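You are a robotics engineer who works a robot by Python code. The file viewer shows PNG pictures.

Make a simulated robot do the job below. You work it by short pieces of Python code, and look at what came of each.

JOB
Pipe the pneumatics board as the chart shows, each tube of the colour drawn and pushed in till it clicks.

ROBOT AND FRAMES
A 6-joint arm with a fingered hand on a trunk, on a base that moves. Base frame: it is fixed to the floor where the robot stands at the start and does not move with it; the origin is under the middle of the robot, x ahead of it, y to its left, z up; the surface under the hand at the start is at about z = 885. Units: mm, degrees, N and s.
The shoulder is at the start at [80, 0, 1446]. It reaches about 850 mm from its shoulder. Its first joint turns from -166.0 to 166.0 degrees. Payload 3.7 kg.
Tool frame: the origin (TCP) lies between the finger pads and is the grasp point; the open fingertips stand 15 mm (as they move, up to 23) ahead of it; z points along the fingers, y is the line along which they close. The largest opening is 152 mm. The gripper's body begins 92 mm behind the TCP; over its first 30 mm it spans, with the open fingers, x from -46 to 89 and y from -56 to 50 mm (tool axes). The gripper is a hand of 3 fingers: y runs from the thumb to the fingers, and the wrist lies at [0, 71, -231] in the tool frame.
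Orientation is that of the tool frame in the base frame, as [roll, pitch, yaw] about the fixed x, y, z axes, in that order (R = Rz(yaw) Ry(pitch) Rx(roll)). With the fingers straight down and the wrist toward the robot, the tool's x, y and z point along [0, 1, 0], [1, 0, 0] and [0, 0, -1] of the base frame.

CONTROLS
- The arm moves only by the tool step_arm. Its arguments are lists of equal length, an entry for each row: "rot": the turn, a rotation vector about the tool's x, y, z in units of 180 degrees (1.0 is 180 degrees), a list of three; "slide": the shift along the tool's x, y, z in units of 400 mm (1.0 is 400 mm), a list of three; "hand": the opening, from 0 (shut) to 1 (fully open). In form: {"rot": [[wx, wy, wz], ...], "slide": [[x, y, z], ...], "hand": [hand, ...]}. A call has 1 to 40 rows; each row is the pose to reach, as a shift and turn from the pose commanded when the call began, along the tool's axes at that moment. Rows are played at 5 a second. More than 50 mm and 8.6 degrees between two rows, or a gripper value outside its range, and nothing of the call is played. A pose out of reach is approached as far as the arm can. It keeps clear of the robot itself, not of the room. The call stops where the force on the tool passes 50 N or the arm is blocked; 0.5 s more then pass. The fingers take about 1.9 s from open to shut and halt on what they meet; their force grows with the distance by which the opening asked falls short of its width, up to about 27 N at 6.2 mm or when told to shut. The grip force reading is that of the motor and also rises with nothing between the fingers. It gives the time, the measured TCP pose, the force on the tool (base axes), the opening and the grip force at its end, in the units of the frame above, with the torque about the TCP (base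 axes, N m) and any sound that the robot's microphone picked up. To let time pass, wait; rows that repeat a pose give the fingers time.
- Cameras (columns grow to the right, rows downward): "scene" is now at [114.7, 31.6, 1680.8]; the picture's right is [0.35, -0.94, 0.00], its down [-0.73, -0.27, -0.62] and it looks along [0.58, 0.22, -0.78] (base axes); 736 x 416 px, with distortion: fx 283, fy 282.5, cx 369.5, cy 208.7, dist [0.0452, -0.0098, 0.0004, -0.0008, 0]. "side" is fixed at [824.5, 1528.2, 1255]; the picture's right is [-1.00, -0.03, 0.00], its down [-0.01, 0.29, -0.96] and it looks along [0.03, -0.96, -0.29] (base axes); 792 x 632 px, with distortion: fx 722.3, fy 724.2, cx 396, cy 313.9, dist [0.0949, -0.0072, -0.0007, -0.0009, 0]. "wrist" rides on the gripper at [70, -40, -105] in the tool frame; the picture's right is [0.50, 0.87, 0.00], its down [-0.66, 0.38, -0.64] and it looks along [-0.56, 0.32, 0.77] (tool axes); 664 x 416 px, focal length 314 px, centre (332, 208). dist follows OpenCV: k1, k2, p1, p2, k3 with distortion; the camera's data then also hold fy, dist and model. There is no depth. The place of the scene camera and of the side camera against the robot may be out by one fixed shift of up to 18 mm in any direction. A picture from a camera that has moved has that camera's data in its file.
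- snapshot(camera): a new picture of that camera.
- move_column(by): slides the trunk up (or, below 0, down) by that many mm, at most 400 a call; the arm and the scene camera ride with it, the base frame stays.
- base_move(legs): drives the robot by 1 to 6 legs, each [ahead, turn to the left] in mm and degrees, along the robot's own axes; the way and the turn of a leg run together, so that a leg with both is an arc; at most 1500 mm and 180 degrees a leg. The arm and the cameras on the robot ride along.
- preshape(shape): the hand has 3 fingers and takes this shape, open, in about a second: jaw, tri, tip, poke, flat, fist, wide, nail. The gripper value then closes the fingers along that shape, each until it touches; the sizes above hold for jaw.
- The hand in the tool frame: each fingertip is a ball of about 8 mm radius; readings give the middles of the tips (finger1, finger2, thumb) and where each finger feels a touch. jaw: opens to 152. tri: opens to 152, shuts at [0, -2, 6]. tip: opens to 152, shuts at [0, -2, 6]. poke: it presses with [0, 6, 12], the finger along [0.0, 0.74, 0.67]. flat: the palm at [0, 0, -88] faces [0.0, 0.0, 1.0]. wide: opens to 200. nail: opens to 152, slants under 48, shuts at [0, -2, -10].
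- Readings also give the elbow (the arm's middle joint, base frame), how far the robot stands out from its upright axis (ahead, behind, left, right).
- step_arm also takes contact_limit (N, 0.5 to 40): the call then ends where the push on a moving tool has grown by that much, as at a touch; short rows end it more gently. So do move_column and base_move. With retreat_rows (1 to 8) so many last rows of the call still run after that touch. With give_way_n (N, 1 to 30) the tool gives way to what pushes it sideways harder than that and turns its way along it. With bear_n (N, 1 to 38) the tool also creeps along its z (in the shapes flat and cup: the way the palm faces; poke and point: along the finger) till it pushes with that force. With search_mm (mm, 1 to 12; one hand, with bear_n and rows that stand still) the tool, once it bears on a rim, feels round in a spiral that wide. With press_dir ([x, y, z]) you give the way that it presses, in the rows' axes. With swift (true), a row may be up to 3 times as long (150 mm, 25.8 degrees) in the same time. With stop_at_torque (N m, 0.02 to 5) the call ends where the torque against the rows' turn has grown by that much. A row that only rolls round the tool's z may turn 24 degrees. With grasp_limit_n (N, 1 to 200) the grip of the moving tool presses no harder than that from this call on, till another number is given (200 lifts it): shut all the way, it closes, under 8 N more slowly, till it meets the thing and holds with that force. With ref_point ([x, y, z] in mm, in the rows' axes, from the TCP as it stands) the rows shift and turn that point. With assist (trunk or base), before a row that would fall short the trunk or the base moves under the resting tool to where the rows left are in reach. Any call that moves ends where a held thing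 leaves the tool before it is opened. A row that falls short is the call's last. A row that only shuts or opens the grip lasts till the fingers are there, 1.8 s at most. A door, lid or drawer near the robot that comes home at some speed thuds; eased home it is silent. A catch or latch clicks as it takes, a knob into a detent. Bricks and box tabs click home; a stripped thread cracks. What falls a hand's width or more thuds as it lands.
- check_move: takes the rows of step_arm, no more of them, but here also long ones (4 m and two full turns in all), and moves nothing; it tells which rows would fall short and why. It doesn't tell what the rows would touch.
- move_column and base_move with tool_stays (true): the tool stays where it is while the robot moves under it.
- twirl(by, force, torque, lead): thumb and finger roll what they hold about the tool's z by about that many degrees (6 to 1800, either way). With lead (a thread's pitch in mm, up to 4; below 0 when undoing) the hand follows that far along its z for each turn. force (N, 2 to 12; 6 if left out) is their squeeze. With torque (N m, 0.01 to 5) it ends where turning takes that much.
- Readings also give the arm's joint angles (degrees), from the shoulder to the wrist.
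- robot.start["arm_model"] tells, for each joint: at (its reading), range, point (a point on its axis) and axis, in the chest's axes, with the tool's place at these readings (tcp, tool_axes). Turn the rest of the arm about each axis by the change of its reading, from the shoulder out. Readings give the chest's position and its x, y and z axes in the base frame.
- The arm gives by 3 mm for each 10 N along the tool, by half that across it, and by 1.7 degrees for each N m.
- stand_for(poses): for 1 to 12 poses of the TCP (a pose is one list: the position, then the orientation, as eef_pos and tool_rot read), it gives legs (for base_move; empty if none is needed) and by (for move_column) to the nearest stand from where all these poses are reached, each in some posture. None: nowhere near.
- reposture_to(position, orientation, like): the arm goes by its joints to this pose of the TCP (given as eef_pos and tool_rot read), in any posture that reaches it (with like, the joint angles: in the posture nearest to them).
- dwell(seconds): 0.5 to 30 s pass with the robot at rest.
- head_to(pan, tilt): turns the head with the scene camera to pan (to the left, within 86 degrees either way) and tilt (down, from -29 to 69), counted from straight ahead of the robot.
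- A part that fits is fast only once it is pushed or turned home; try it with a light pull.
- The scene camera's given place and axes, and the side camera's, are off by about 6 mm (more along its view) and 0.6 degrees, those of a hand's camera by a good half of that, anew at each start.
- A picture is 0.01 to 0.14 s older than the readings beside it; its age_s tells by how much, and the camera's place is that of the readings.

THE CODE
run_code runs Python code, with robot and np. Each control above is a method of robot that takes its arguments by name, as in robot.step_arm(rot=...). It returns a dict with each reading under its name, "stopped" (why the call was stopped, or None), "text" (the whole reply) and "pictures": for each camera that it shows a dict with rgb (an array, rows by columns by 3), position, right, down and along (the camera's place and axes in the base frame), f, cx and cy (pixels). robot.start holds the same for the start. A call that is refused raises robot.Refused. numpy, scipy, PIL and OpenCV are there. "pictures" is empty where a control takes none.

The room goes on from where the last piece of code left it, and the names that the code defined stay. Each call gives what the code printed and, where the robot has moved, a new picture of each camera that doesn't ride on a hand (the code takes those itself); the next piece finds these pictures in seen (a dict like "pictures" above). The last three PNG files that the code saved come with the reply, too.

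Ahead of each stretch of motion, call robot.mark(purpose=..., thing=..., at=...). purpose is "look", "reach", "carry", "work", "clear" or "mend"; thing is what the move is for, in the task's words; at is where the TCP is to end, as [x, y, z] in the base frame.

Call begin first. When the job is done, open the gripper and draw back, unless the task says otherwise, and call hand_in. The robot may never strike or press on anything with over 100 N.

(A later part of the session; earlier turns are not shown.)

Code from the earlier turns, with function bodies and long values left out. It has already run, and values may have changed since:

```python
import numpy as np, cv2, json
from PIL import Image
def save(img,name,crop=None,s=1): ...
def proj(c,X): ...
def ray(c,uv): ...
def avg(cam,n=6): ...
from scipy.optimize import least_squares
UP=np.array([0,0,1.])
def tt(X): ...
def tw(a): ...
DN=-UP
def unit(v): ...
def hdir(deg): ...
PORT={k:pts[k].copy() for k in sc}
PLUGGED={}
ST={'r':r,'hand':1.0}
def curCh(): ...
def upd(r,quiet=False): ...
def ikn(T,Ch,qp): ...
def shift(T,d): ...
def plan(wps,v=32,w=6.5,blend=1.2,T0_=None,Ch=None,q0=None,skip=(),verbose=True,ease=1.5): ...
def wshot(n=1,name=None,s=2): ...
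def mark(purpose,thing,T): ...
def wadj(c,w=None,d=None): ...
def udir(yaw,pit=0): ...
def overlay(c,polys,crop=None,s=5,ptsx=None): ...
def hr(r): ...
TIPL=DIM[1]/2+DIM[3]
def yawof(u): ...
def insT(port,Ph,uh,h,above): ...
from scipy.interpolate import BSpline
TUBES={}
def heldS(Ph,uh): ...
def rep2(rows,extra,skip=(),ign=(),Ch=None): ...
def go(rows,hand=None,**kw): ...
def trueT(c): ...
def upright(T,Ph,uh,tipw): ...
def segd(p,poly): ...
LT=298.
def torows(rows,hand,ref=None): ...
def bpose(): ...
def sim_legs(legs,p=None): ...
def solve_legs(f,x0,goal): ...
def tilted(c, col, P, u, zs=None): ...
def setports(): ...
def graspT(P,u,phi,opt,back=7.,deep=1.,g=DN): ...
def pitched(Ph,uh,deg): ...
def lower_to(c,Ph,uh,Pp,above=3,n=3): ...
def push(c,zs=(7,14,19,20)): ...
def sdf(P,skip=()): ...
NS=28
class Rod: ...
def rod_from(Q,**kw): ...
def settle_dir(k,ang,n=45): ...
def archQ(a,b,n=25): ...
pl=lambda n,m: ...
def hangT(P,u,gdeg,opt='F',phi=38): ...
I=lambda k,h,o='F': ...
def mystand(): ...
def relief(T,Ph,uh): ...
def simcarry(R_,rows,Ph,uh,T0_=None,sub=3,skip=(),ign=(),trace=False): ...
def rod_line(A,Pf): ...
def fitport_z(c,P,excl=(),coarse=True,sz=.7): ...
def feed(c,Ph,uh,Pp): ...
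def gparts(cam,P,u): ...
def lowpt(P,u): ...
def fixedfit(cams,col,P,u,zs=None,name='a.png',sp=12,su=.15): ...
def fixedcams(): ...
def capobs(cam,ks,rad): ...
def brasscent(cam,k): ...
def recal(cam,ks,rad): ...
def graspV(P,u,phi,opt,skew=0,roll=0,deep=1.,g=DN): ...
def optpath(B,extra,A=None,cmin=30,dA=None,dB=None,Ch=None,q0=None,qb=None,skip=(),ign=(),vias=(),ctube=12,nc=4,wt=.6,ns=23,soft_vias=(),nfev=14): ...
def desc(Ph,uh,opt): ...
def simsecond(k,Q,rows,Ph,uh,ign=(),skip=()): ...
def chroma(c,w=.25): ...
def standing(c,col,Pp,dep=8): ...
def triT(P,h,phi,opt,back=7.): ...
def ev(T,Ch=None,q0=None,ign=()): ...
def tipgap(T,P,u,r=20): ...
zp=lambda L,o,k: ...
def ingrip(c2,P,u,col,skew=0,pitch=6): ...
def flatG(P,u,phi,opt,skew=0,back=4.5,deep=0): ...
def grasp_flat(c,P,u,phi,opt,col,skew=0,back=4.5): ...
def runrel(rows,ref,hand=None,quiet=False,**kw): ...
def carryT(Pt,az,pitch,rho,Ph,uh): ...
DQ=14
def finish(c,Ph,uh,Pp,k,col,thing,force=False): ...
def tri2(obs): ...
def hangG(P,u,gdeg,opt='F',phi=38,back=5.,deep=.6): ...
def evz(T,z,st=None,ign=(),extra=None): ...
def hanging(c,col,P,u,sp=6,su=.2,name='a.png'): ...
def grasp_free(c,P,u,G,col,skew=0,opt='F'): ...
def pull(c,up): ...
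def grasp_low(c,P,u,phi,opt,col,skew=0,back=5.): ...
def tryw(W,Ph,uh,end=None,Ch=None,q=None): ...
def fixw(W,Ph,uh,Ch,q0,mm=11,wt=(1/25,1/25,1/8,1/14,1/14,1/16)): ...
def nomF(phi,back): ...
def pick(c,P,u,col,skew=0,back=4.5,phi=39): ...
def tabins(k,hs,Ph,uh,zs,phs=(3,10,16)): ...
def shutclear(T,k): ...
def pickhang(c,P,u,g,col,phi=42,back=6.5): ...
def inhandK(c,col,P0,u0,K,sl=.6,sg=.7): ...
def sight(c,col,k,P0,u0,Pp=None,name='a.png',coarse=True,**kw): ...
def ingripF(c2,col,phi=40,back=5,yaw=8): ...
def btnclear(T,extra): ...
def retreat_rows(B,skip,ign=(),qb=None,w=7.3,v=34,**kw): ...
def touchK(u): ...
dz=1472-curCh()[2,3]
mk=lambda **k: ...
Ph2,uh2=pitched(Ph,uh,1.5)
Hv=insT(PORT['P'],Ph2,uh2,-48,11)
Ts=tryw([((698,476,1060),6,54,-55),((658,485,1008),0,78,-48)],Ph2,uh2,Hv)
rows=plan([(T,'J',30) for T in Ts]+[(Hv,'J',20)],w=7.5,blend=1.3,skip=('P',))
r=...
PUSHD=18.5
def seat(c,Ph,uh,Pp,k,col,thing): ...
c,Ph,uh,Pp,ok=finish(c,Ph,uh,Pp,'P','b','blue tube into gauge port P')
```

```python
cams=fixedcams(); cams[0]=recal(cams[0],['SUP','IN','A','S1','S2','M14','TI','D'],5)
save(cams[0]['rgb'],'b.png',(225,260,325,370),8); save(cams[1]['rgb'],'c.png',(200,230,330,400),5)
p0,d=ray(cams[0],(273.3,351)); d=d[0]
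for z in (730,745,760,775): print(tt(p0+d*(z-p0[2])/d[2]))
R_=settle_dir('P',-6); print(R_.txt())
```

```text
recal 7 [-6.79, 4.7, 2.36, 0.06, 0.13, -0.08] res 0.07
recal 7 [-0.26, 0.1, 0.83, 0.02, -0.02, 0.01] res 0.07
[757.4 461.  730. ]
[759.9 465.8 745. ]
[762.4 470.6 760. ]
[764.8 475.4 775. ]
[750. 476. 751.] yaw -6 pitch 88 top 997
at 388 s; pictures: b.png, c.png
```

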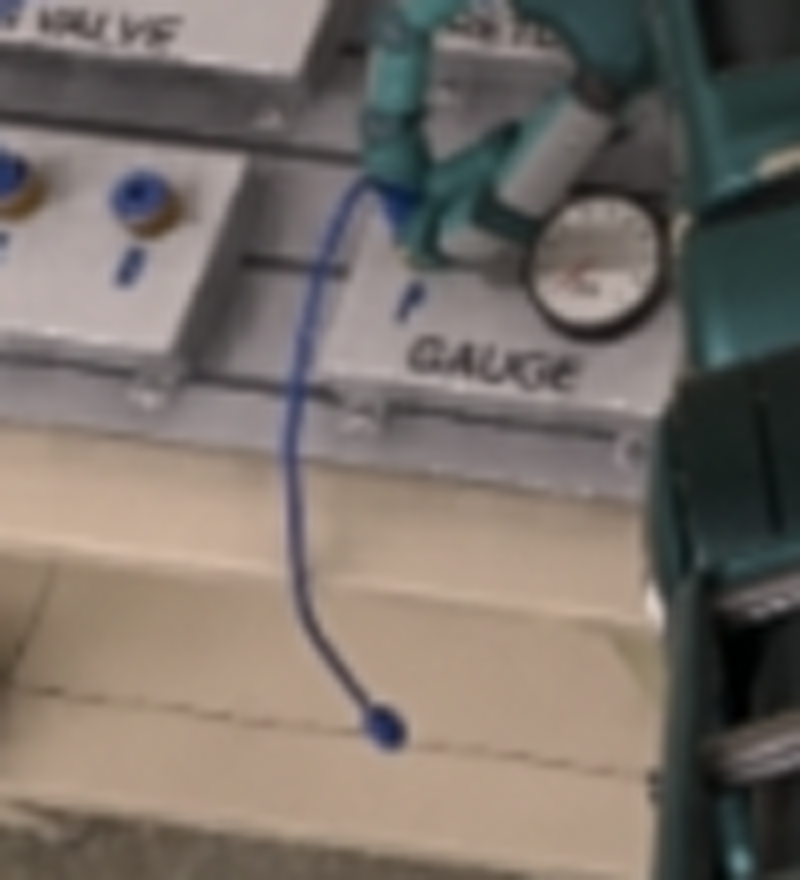

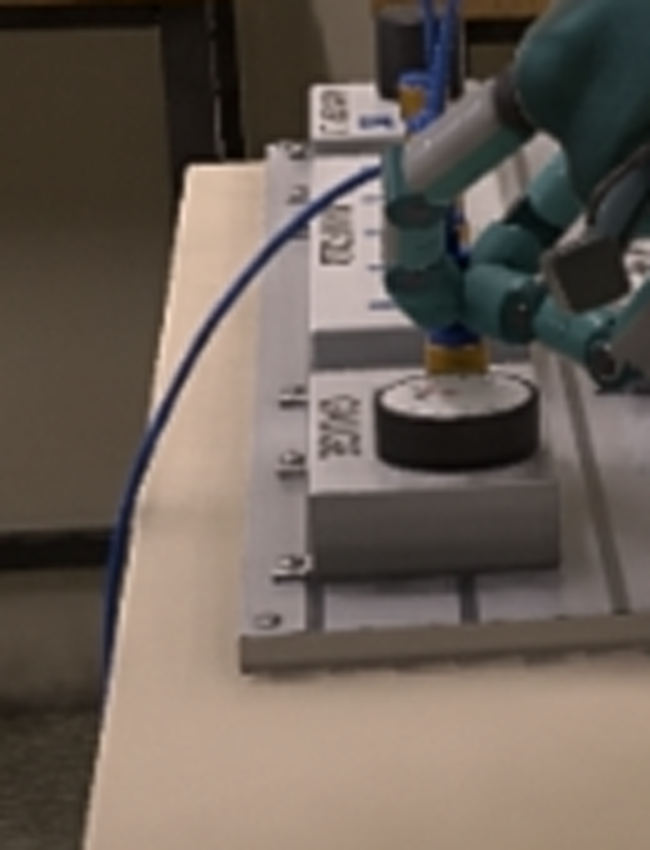

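```python
import inspect
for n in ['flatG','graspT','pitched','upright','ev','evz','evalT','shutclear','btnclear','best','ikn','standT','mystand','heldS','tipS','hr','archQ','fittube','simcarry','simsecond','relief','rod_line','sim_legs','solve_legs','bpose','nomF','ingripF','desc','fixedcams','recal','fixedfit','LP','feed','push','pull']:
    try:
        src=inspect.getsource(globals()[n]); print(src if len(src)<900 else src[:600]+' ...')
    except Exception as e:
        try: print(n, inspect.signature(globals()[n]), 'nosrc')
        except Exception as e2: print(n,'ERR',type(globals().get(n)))
sc=avg('scene',4); sd=avg('side',4); save(sc['rgb'],'a.png',None,2); save(sd['rgb'],'b.png',None,1.5)
```

```text
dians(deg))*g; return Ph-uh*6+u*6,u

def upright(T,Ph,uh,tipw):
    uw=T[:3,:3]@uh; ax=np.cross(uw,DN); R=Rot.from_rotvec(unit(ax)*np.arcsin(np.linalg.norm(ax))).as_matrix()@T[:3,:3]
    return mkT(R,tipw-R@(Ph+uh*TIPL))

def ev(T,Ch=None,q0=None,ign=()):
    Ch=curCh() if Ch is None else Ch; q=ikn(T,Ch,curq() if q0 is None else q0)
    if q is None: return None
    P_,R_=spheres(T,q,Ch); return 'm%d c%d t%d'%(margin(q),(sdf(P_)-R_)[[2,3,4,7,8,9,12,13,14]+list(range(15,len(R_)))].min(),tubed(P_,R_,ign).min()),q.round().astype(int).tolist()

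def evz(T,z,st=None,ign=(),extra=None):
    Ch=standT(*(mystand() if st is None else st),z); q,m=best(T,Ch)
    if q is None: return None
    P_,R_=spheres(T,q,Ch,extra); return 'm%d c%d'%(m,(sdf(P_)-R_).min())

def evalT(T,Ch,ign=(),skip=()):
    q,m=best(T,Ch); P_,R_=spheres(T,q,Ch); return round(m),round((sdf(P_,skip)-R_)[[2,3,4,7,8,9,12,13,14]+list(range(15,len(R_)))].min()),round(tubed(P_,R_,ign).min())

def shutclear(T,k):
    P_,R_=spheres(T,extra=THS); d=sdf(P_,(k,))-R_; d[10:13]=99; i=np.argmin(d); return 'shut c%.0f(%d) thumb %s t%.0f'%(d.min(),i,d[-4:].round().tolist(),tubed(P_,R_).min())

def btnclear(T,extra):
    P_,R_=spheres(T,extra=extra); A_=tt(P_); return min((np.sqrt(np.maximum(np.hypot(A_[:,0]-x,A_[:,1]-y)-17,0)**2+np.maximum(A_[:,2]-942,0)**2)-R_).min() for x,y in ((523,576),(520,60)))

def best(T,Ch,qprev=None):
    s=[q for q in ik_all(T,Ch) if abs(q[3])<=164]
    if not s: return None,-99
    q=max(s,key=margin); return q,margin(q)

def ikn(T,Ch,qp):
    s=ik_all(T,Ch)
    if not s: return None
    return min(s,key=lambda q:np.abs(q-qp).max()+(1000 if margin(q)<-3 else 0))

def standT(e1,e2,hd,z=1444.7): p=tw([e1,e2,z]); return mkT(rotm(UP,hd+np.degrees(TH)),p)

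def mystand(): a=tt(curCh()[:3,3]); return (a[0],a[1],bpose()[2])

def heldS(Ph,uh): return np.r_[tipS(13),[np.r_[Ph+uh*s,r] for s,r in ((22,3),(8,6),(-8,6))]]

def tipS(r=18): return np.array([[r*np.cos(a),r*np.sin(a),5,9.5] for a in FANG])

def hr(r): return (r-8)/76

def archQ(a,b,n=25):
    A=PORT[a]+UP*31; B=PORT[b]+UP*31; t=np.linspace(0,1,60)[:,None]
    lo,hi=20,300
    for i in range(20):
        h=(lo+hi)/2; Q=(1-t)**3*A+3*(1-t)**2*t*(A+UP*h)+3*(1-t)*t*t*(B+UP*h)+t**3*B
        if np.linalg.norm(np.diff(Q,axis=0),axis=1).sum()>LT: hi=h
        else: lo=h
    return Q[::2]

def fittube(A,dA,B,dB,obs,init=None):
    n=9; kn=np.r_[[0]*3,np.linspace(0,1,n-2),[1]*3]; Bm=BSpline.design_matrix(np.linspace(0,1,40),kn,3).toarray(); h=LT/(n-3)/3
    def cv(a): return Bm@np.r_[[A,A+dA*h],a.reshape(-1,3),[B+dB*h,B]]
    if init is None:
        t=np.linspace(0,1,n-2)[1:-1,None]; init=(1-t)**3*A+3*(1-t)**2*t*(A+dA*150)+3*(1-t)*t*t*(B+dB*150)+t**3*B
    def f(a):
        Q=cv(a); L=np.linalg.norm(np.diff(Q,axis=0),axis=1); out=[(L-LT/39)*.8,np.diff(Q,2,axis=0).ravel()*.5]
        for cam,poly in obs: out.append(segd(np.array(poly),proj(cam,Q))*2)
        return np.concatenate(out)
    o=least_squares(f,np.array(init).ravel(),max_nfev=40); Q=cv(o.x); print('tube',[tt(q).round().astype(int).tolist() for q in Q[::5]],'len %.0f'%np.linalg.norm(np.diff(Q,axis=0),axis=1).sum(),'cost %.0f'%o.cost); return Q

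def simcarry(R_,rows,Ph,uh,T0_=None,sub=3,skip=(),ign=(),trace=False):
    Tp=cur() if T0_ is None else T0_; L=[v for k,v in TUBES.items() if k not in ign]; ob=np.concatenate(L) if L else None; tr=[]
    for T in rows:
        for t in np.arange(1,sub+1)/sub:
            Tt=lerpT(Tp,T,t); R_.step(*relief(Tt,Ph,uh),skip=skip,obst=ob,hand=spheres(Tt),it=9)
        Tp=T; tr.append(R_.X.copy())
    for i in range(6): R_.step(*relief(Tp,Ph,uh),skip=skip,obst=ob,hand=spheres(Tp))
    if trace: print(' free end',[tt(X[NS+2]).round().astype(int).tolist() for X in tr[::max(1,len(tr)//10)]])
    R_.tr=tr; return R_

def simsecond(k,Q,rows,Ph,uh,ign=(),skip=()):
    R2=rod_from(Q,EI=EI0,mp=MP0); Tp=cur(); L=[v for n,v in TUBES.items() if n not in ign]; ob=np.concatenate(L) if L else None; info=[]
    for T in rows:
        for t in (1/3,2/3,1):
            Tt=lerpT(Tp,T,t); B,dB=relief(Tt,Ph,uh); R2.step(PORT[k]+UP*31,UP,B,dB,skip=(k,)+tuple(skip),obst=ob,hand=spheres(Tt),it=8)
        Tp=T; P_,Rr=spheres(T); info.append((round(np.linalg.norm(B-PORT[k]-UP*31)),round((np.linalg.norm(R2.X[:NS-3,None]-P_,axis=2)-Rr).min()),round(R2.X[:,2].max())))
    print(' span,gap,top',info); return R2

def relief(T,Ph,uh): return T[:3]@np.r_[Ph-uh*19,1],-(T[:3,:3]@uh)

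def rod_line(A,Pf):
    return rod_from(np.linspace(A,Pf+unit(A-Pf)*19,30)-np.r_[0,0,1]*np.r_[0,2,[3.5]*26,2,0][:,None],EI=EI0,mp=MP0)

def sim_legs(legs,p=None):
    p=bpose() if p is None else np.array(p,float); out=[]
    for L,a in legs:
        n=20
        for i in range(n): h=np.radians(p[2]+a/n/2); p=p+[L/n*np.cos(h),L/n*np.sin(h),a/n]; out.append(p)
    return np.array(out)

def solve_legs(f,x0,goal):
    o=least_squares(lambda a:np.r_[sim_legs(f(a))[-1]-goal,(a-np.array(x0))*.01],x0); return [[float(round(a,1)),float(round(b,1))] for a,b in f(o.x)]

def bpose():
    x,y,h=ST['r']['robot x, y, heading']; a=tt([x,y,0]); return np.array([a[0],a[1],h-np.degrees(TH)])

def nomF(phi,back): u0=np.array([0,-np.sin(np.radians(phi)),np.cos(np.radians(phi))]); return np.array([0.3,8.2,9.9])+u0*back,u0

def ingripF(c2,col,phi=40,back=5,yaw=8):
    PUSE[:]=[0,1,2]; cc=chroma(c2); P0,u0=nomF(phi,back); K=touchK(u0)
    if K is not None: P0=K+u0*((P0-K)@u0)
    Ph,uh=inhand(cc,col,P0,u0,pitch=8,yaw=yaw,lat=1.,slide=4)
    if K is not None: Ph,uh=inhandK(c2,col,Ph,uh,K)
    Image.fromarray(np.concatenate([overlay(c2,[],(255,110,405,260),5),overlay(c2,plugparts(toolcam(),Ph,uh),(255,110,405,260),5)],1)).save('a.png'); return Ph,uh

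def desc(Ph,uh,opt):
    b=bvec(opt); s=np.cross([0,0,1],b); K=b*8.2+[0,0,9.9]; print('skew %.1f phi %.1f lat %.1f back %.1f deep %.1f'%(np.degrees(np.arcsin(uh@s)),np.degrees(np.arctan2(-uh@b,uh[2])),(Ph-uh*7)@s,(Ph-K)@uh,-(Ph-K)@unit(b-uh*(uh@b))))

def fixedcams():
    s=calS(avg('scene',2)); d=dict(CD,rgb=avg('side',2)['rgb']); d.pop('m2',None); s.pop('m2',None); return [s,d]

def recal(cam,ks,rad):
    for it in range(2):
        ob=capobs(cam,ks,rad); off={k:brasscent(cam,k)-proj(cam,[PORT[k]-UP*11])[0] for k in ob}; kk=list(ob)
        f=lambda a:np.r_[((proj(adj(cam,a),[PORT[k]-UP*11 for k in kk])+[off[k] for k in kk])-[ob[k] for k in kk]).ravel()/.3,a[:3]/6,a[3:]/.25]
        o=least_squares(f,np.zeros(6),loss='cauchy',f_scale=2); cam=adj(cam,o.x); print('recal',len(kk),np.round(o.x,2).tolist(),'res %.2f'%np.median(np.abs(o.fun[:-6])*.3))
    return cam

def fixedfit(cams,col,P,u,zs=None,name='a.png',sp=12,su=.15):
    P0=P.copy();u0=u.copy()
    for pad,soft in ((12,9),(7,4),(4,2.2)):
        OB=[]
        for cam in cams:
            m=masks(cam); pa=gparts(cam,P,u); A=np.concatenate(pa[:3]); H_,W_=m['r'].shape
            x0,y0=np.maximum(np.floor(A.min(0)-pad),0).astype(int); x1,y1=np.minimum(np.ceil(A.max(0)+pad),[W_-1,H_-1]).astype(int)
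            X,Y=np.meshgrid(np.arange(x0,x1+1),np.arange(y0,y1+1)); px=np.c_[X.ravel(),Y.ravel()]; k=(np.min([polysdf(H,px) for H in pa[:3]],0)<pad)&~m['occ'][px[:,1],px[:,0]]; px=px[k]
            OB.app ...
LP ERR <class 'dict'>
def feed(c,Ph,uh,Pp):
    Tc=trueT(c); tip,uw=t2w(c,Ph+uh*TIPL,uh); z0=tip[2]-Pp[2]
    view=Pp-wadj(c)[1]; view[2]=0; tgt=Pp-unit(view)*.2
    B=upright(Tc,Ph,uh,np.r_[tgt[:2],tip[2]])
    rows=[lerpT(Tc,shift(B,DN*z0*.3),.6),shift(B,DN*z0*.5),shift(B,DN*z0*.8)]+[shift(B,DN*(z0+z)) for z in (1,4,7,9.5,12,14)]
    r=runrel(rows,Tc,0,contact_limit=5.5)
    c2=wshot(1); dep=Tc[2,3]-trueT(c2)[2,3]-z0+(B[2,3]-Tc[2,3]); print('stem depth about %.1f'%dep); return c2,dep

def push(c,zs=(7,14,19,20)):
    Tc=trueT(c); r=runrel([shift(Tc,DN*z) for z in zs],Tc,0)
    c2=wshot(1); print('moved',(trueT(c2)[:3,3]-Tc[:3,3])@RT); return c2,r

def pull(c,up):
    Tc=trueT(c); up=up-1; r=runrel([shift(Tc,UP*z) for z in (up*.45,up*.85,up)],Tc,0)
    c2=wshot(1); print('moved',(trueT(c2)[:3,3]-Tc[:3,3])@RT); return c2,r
at 390 s; pictures: a.png, b.png
```

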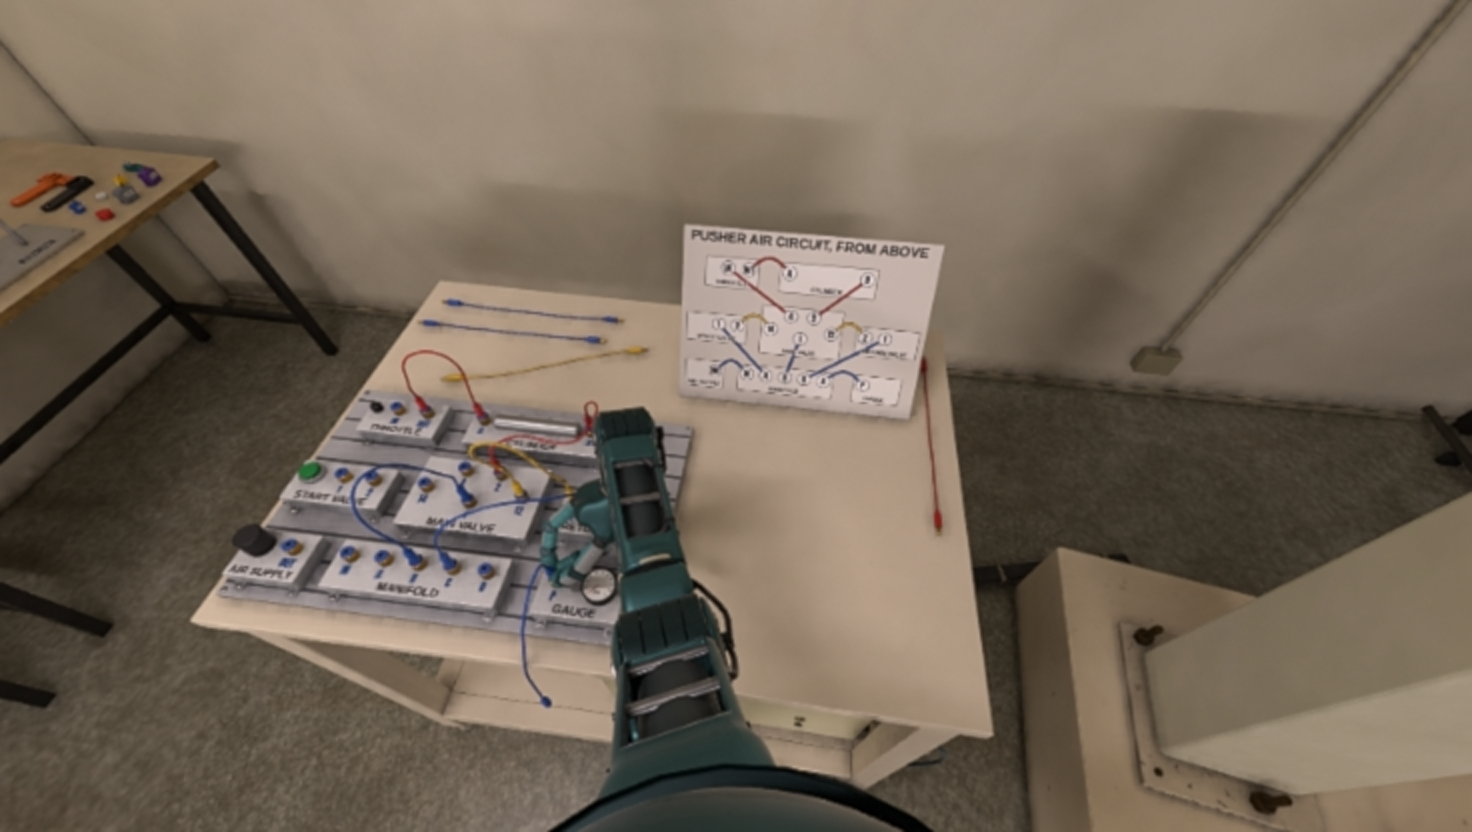

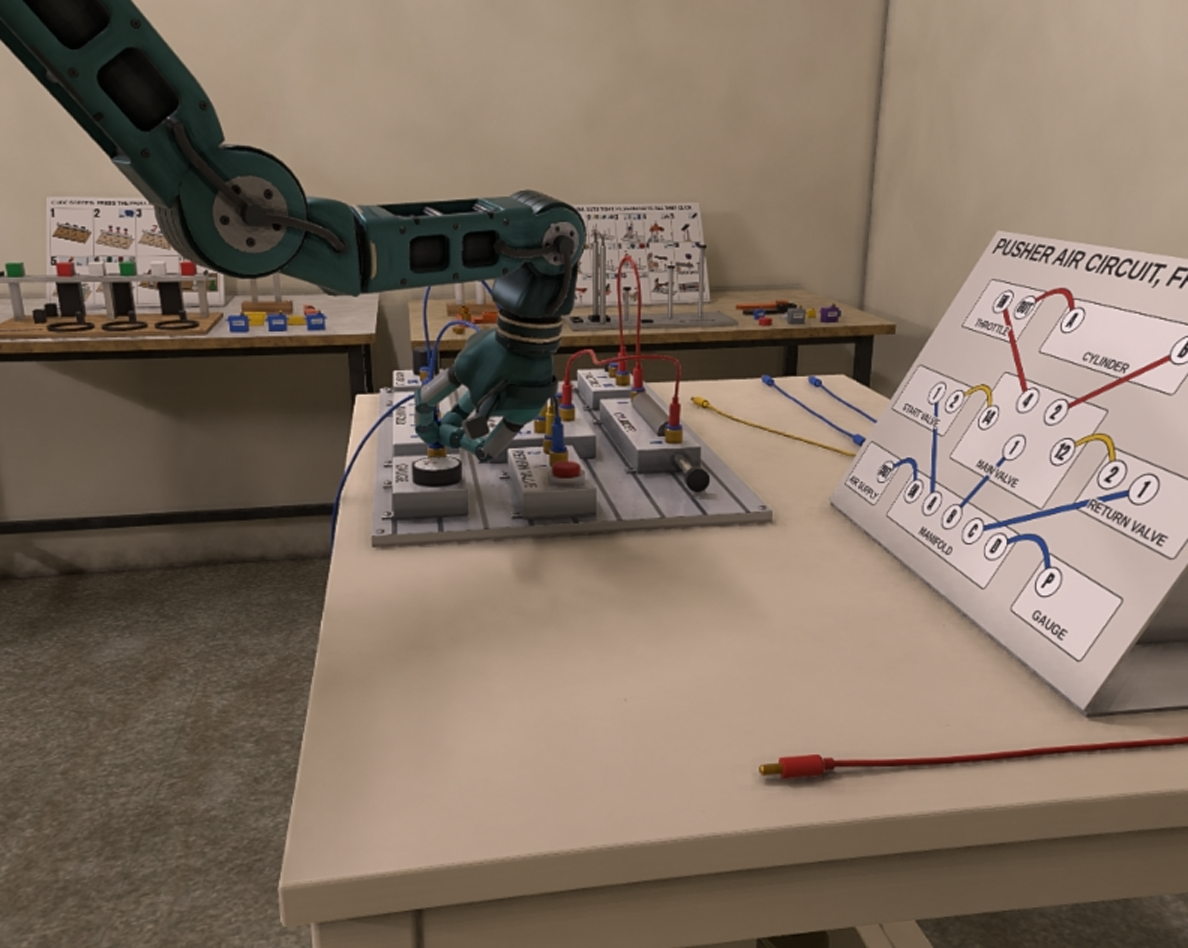

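```python
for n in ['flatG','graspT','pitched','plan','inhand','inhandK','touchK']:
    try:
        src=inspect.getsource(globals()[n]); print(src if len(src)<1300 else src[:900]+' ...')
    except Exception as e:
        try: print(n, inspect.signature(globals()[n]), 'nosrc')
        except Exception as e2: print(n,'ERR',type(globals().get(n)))
print(list(TUBES), PLUGGED, NS, LT, TIPL, PUSHD, DQ)
print('Ph',Ph,uh); desc(Ph,uh,'F')
Rb=settle_dir('P',-8); print([tt(x).round().astype(int).tolist() for x in Rb.X[::3]]); print(len(Rb.X))
```

```text
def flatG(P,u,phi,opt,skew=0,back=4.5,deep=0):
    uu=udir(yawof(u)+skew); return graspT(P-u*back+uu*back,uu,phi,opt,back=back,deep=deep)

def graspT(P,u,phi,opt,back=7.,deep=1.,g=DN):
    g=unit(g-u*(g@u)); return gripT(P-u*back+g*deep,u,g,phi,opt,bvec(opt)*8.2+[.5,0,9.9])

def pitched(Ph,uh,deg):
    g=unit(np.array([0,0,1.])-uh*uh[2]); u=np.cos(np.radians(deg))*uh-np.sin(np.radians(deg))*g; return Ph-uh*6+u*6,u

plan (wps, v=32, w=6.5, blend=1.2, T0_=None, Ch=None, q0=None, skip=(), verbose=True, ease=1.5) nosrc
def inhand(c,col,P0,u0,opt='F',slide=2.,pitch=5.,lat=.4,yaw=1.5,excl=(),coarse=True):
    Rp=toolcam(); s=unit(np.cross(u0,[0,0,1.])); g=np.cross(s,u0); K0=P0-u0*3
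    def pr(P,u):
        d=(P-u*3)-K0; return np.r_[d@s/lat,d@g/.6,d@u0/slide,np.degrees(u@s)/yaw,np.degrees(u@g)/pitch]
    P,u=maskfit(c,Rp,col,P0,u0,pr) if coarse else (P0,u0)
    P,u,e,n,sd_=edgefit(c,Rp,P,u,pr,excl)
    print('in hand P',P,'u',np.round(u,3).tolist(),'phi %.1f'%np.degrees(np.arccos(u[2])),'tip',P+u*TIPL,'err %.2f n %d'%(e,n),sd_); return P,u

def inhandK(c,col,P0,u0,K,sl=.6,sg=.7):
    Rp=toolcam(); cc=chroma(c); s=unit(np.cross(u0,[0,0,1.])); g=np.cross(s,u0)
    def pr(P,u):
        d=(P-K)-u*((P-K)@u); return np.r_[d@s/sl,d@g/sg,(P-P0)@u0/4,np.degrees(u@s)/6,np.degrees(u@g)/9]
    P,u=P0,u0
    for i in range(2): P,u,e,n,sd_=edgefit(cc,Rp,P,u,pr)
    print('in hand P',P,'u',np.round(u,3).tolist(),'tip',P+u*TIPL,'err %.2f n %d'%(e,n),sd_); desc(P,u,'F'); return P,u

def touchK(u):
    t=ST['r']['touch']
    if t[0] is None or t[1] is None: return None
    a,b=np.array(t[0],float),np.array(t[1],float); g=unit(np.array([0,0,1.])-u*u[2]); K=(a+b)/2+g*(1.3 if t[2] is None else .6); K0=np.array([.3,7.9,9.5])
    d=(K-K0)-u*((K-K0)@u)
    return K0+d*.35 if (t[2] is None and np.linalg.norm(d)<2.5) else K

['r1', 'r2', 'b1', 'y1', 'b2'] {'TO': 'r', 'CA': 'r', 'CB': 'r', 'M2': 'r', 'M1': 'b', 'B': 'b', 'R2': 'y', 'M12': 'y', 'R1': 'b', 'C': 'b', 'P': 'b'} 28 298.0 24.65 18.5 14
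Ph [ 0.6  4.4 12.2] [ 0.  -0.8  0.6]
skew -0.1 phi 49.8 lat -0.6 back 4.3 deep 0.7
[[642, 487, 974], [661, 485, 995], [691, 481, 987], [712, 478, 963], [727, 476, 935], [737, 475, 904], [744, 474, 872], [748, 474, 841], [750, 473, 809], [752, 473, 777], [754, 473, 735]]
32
at 390 s; pictures: none, as the robot has not moved
```

```python
cams=fixedcams()
ims=[]
for cam,cr in ((cams[0],(235,260,315,370)),(cams[1],(200,250,310,400))):
    uv=proj(cam,Rb.X)
    im=overlay(cam,[],cr,7 if cam is cams[0] else 5,ptsx=uv); ims.append(im)
Image.fromarray(ims[0]).save('a.png'); Image.fromarray(ims[1]).save('b.png')
```

```text
at 392 s; pictures: a.png, b.png
```

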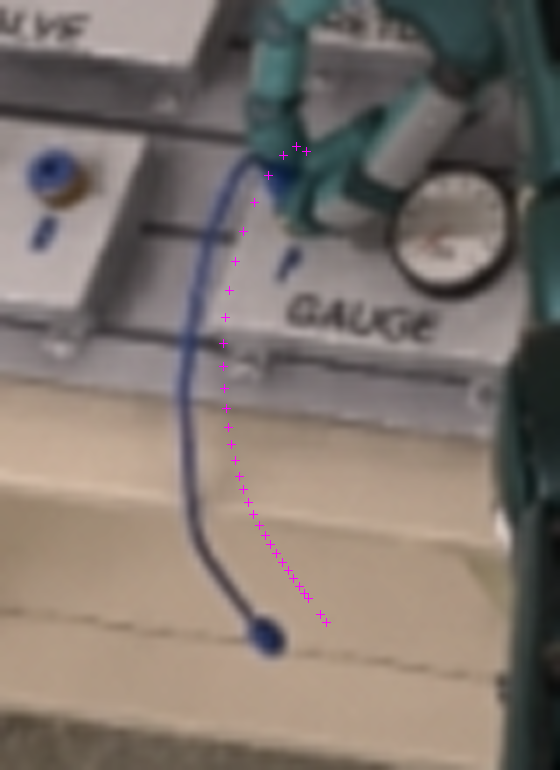

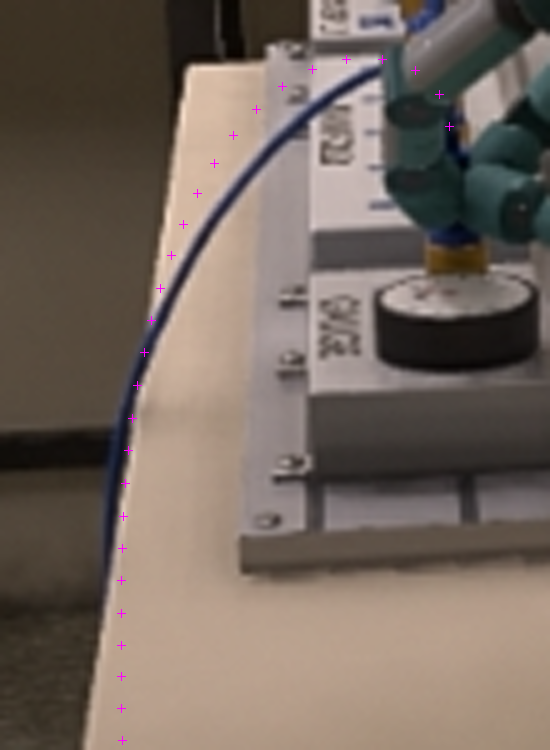

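```python
def fitfree(k,obs,endobs,init):
    A=PORT[k]+UP*31; n=10; kn=np.r_[[0]*3,np.linspace(0,1,n-2),[1]*3]; Bm=BSpline.design_matrix(np.linspace(0,1,40),kn,3).toarray(); h=LT/(n-3)/3
    cv=lambda a:Bm@np.r_[[A,A+UP*h],a.reshape(-1,3)]
    def f(a):
        Q=cv(a); L=np.linalg.norm(np.diff(Q,axis=0),axis=1); out=[(L-LT/39)*.8,np.diff(Q,2,axis=0).ravel()*.3]
        for cam,poly in obs: out.append(segd(np.array(poly),proj(cam,Q))*2)
        Pe=Q[-1]+unit(Q[-1]-Q[-2])*19
        for cam,px in endobs: out.append((proj(cam,[Pe])[0]-px)*3)
        return np.concatenate(out)
    X=np.array(init); g=np.array([kn[i+1:i+4].mean() for i in range(2,n)]); a0=np.array([np.interp(g,np.linspace(0,1,len(X)),X[:,j]) for j in range(3)]).T
    o=least_squares(f,a0.ravel(),max_nfev=60); Q=cv(o.x); u=unit(Q[-1]-Q[-2]); Pe=Q[-1]+u*19
    print('tube',[tt(q).round().astype(int).tolist() for q in Q[::4]],'len %.0f'%np.linalg.norm(np.diff(Q,axis=0),axis=1).sum(),'cost %.0f'%o.cost,'plug',tt(Pe),'yaw %.0f pitch %.0f'%(yawof(u),-np.degrees(np.arcsin(u[2])))); return Q,Pe,u
o1=zp([(250,158),(222,195),(203,260),(188,340),(184,410),(188,480),(197,535),(225,580),(255,620)],(235,260),7)
o2=zp([(380,68),(330,97),(280,140),(230,198),(190,255),(155,320),(128,390),(114,460),(108,530),(106,590)],(200,250),5)
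Qb,Pe,ue=fitfree('P',[(cams[0],o1),(cams[1],o2)],[(cams[0],zp([(266,637)],(235,260),7)[0])],Rb.X[:NS+1])
```

```text
tube [[642, 487, 974], [654, 475, 989], [678, 464, 979], [701, 461, 957], [719, 457, 933], [735, 456, 907], [746, 454, 878], [752, 450, 849], [755, 448, 818], [761, 453, 788]] len 293 cost 6 plug [767.7 456.8 747.2] yaw 20 pitch 81
at 392 s; pictures: none, as the robot has not moved
```

```python
TUBES['b']=Qb
Pe=tw(np.array([764,459,745.])); ue=udir(10,84)
for g in (170,180,185,190,195,200,210):
    G=hangG(Pe,ue,g,phi=41,back=6.5); print(g,ev(G,ign=('b',)),ev(shift(G,-hdir(g)*30),ign=('b',)))
P0,u0=nomF(41,5.5)
tabins('D',(170,180,185,190,195,200),P0,u0,(1471,),phs=(-4,3,8))
```

```text
170 ('m0 c48 t180', [-71, 27, 21, 5, -51, 77]) ('m5 c70 t205', [-76, 25, 25, 6, -53, 82])
180 ('m16 c52 t190', [-70, 19, 37, 5, -59, 68]) ('m21 c75 t217', [-75, 16, 41, 5, -60, 72])
185 ('m21 c50 t194', [-70, 16, 41, 5, -61, 62]) ('m26 c72 t222', [-75, 13, 46, 5, -62, 67])
190 ('m25 c47 t198', [-69, 14, 45, 5, -62, 56]) ('m30 c69 t226', [-74, 11, 50, 5, -63, 61])
195 ('m27 c44 t202', [-68, 12, 48, 5, -63, 50]) ('m33 c66 t230', [-73, 8, 53, 5, -64, 55])
200 ('m30 c41 t205', [-67, 11, 50, 5, -64, 44]) ('m36 c63 t234', [-71, 6, 56, 5, -65, 49])
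210 ('m33 c33 t210', [-64, 8, 54, 5, -65, 32]) ('m40 c55 t239', [-68, 3, 60, 5, -66, 35])
D 170 ['c6(0) t4', 'c5(0) t6', 'c5(0) t8'] [(1471, 12)]
D 180 ['c7(0) t9', 'c8(0) t12', 'c7(10) t13'] [(1471, 9)]
D 185 ['c9(0) t12', 'c10(0) t14', 'c7(10) t15'] [(1471, 8)]
D 190 ['c11(0) t14', 'c11(10) t16', 'c7(10) t17'] [(1471, 7)]
D 195 ['c13(0) t16', 'c11(10) t18', 'c7(10) t20'] [(1471, 6)]
D 200 ['c15(0) t19', 'c11(10) t21', 'c7(10) t21'] [(1471, 6)]
at 392 s; pictures: none, as the robot has not moved
```

```python
g=188; G=hangG(Pe,ue,g,phi=41,back=6.5); B=shift(G,-hdir(g)*33); qb=ikn(B,curCh(),np.array([-75,12,48,5,-62,58.]))
rows=retreat_rows(B,('P',),qb=qb,dB=hdir(g)+DN*.8,soft_vias=[(.35,tw(np.array([700,570,1000.]))),(.65,tw(np.array([815,530,890.])))])
print(len(rows)); print(robot.check_move(**torows(rows[:40],hr(20)))['text'])
```

```text
rows 21 min margin 7@7 min clear 12@0 max dq 12 max step [37.2  8. ] end q [-75  12  49   5 -63  64]
 path [[633, 497, 957], [619, 512, 981], [629, 526, 1010], [702, 519, 1000], [782, 499, 938], [829, 480, 854], [831, 470, 785], [809, 466, 756]]
 clear [4, 9, 12, 20, 29, 35, 42, 45, 43, 46, 50, 53, 48, 39, 39, 39, 48, 54, 61, 67, 71, 73, 73]
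 tubes [9, 8, 9, 14, 26, 31, 36, 37, 33, 36, 39, 41, 44, 45, 49, 54, 55, 50, 44, 38, 32, 26, 25]
23
every row is in reach
fingertips at the last pose, as now bent (base frame): [[1178.0, 470.0, 757.0], [1171.0, 489.0, 757.0], [1183.0, 483.0, 760.0]]
at 394 s; pictures: scene, side
```

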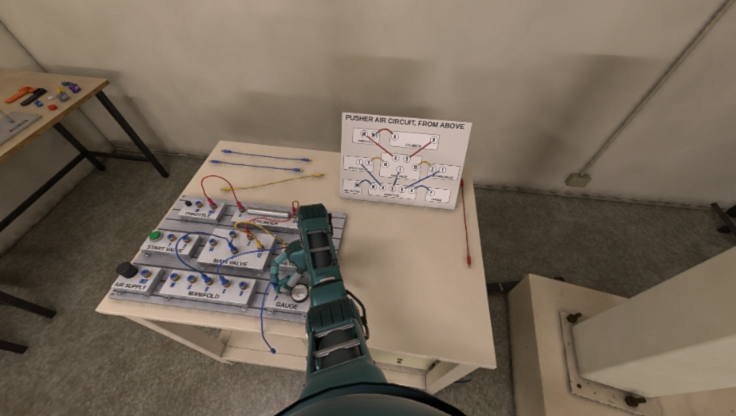

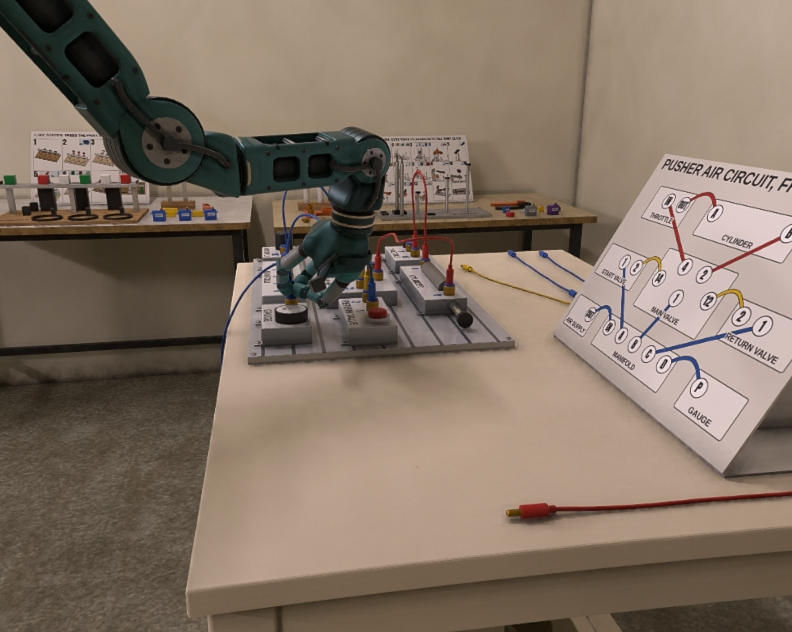

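```python
mark('clear','blue tube at gauge P',rows[3]); 
hs=[hr(16),hr(18)]+[hr(20)]*(len(rows)-2)
mark('reach','free end of the blue gauge tube',B)
r=go(rows,hs); c=wshot(3,'b.png')
```

```text
t 399.5 stop: None | tbl [810.  466.2 757.7] F [0.5 0.6 0.4] open 24.9 grip 0.0 q [-75  11  51   5 -64  64] zc 1471.2
    fingertips: [[17.5, 11.5, 6.2], [-17.9, 10.2, 6.8], [-0.3, -20.6, 5.0]]
    joints allow a turn about the tool's z of: [70.0, -40.0]
wrist picture 102
at 399 s; pictures: scene, side, b.png
```

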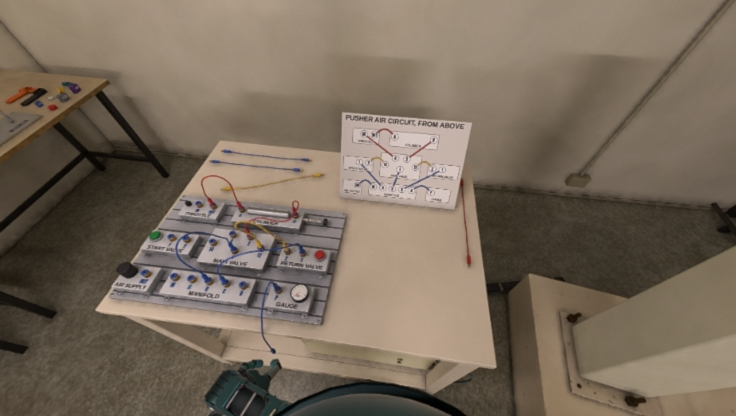

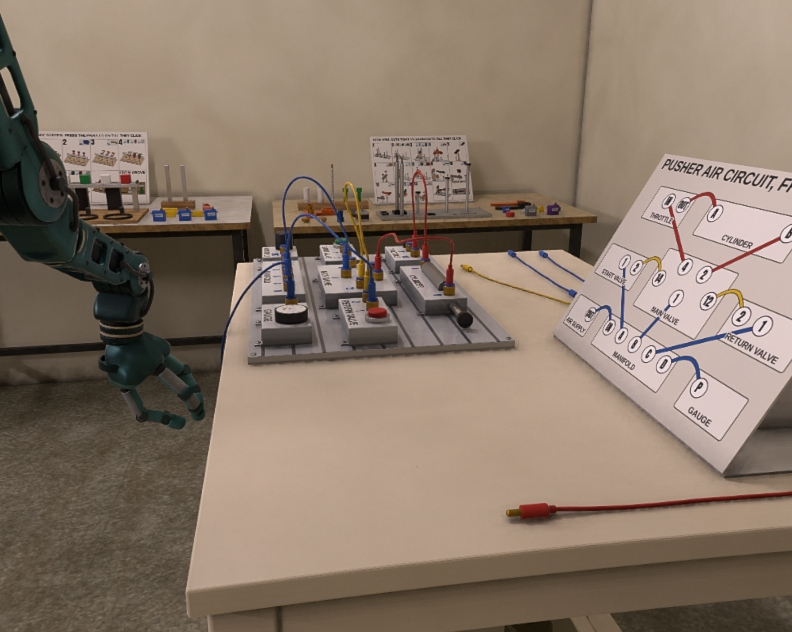

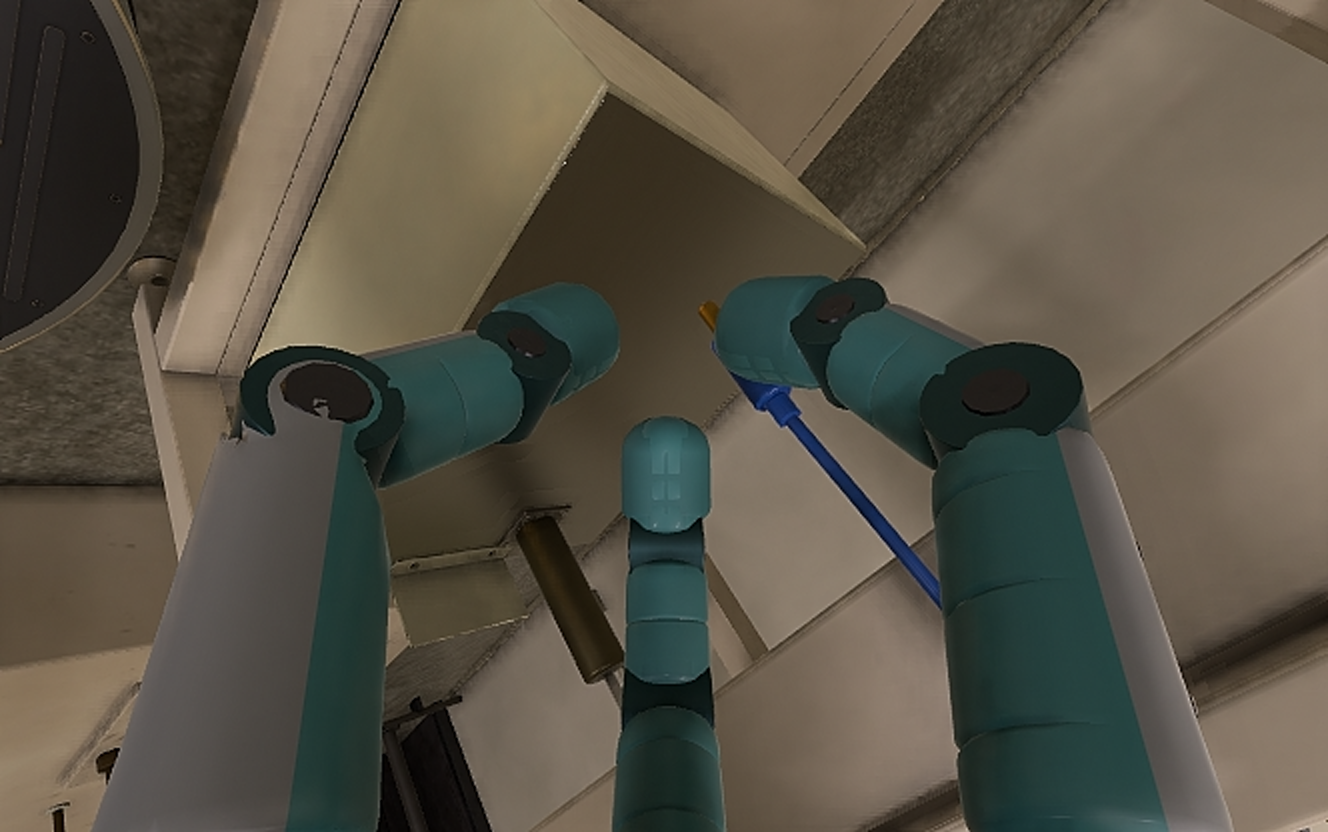

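```python
P,u=hanging(c,'b',Pe,ue,sp=12)
cams=fixedcams(); print('scene px of fit',proj(cams[0],[P])); save(cams[0]['rgb'],'b.png',(235,320,315,400),7)
```

```text
plug at [755.3 467.5 740.1] yaw -39.0 pitch 85.0 err 0.11 n 48 [2.  0.4 0.8 2.4 0.7]
scene px of fit [[278. 347.]]
at 399 s; pictures: a.png, b.png
```

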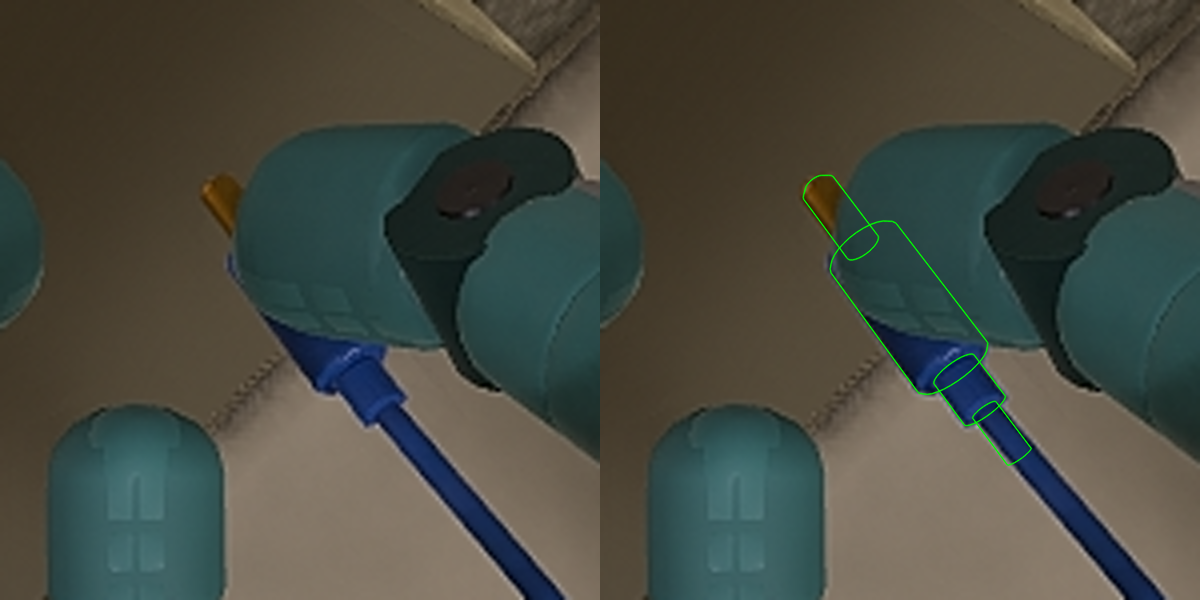

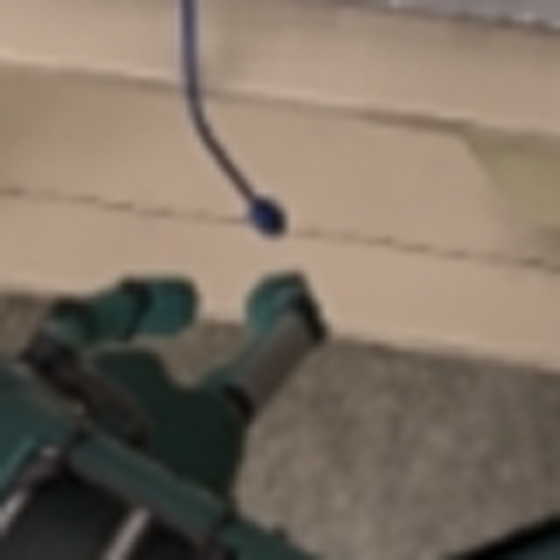

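```python
Tc=trueT(c); tips=c['tips']@Tc[:3,:3].T+Tc[:3,3]
uv=proj(cams[0],tips); print(uv, (uv-[235,320]+.5)*7-.5)
Image.fromarray(overlay(cams[0],[],(235,320,315,400),7,ptsx=np.r_[uv,proj(cams[0],[P])])).save('b.png')
pw=wadj(c)[1]; d=unit(P-pw)
for s in (0,-4,-8,-12,-16): X=P+d*s; print(s,tt(X),proj(cams[0],[X]))
```

```text
[[264.8 360.9]
 [277.2 360.9]
 [270.6 372.5]] [[211.5 289. ]
 [298.4 289.3]
 [251.9 370.6]]
0 [755.3 467.5 740.1] [[278. 347.]]
-4 [758.7 466.2 741.8] [[277.1 348. ]]
-8 [762.1 465.  743.5] [[276.2 349.1]]
-12 [765.5 463.7 745.2] [[275.2 350.1]]
-16 [768.9 462.4 746.9] [[274.3 351.2]]
at 399 s; pictures: b.png
```

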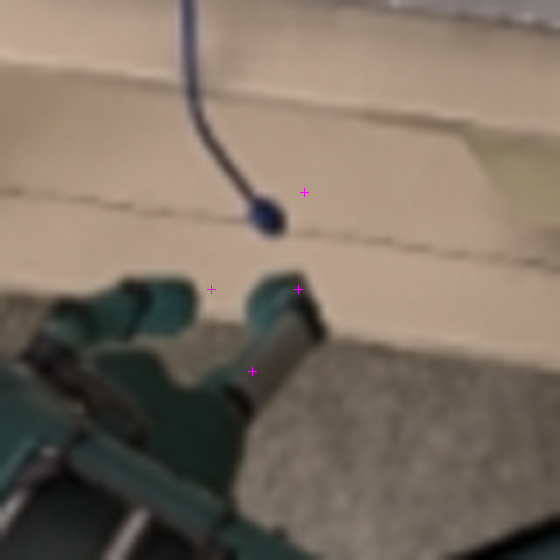

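```python
P=P-d*2; G=hangG(P,u,188,phi=41,back=6.5); print(ev(G,ign=('b',)))
mark('reach','free end of the blue gauge tube',G)
c,Ph,uh=pickhang(c,P,u,188,'b',phi=41,back=6.5)
```

```text
('m26 c47 t212', [-68, 11, 47, 5, -56, 57])
('m26 c47 t1', [-68, 11, 47, 5, -56, 57])
t 402.4 stop: None | tbl [767.9 468.5 750.1] F [-0.  -0.5  0. ] open 16.1 grip 26.7 q [-68  11  48   4 -57  57] zc 1471.2
    mean force: [0.02, 0.06, 0.29]
    fingertips: [[10.8, 6.3, 4.4], [-11.2, 6.3, 3.7], [0.0, -6.6, 2.1]]
    touch: [[6.5, 6.4, 2.7], [-6.8, 6.2, 4.5], [0.0, -2.6, 4.4]]
    joints allow a turn about the tool's z of: [70.0, -40.0]
wrist picture 103
in hand P [ 0.   1.8 10.7] u [-0.014, -0.514, 0.858] phi 31.0 tip [ -0.3 -10.9  31.8] err 0.13 n 44 [0.3 0.2 0.6 0.6 0.4]
in hand P [-0.4  2.  11.4] u [-0.011, -0.518, 0.855] tip [ -0.7 -10.8  32.5] err 0.13 n 42 [0.3 0.2 0.6 0.6 0.4]
skew 0.6 phi 31.2 lat 0.3 back 4.5 deep 4.5
at 402 s; pictures: scene, side, a.png
```

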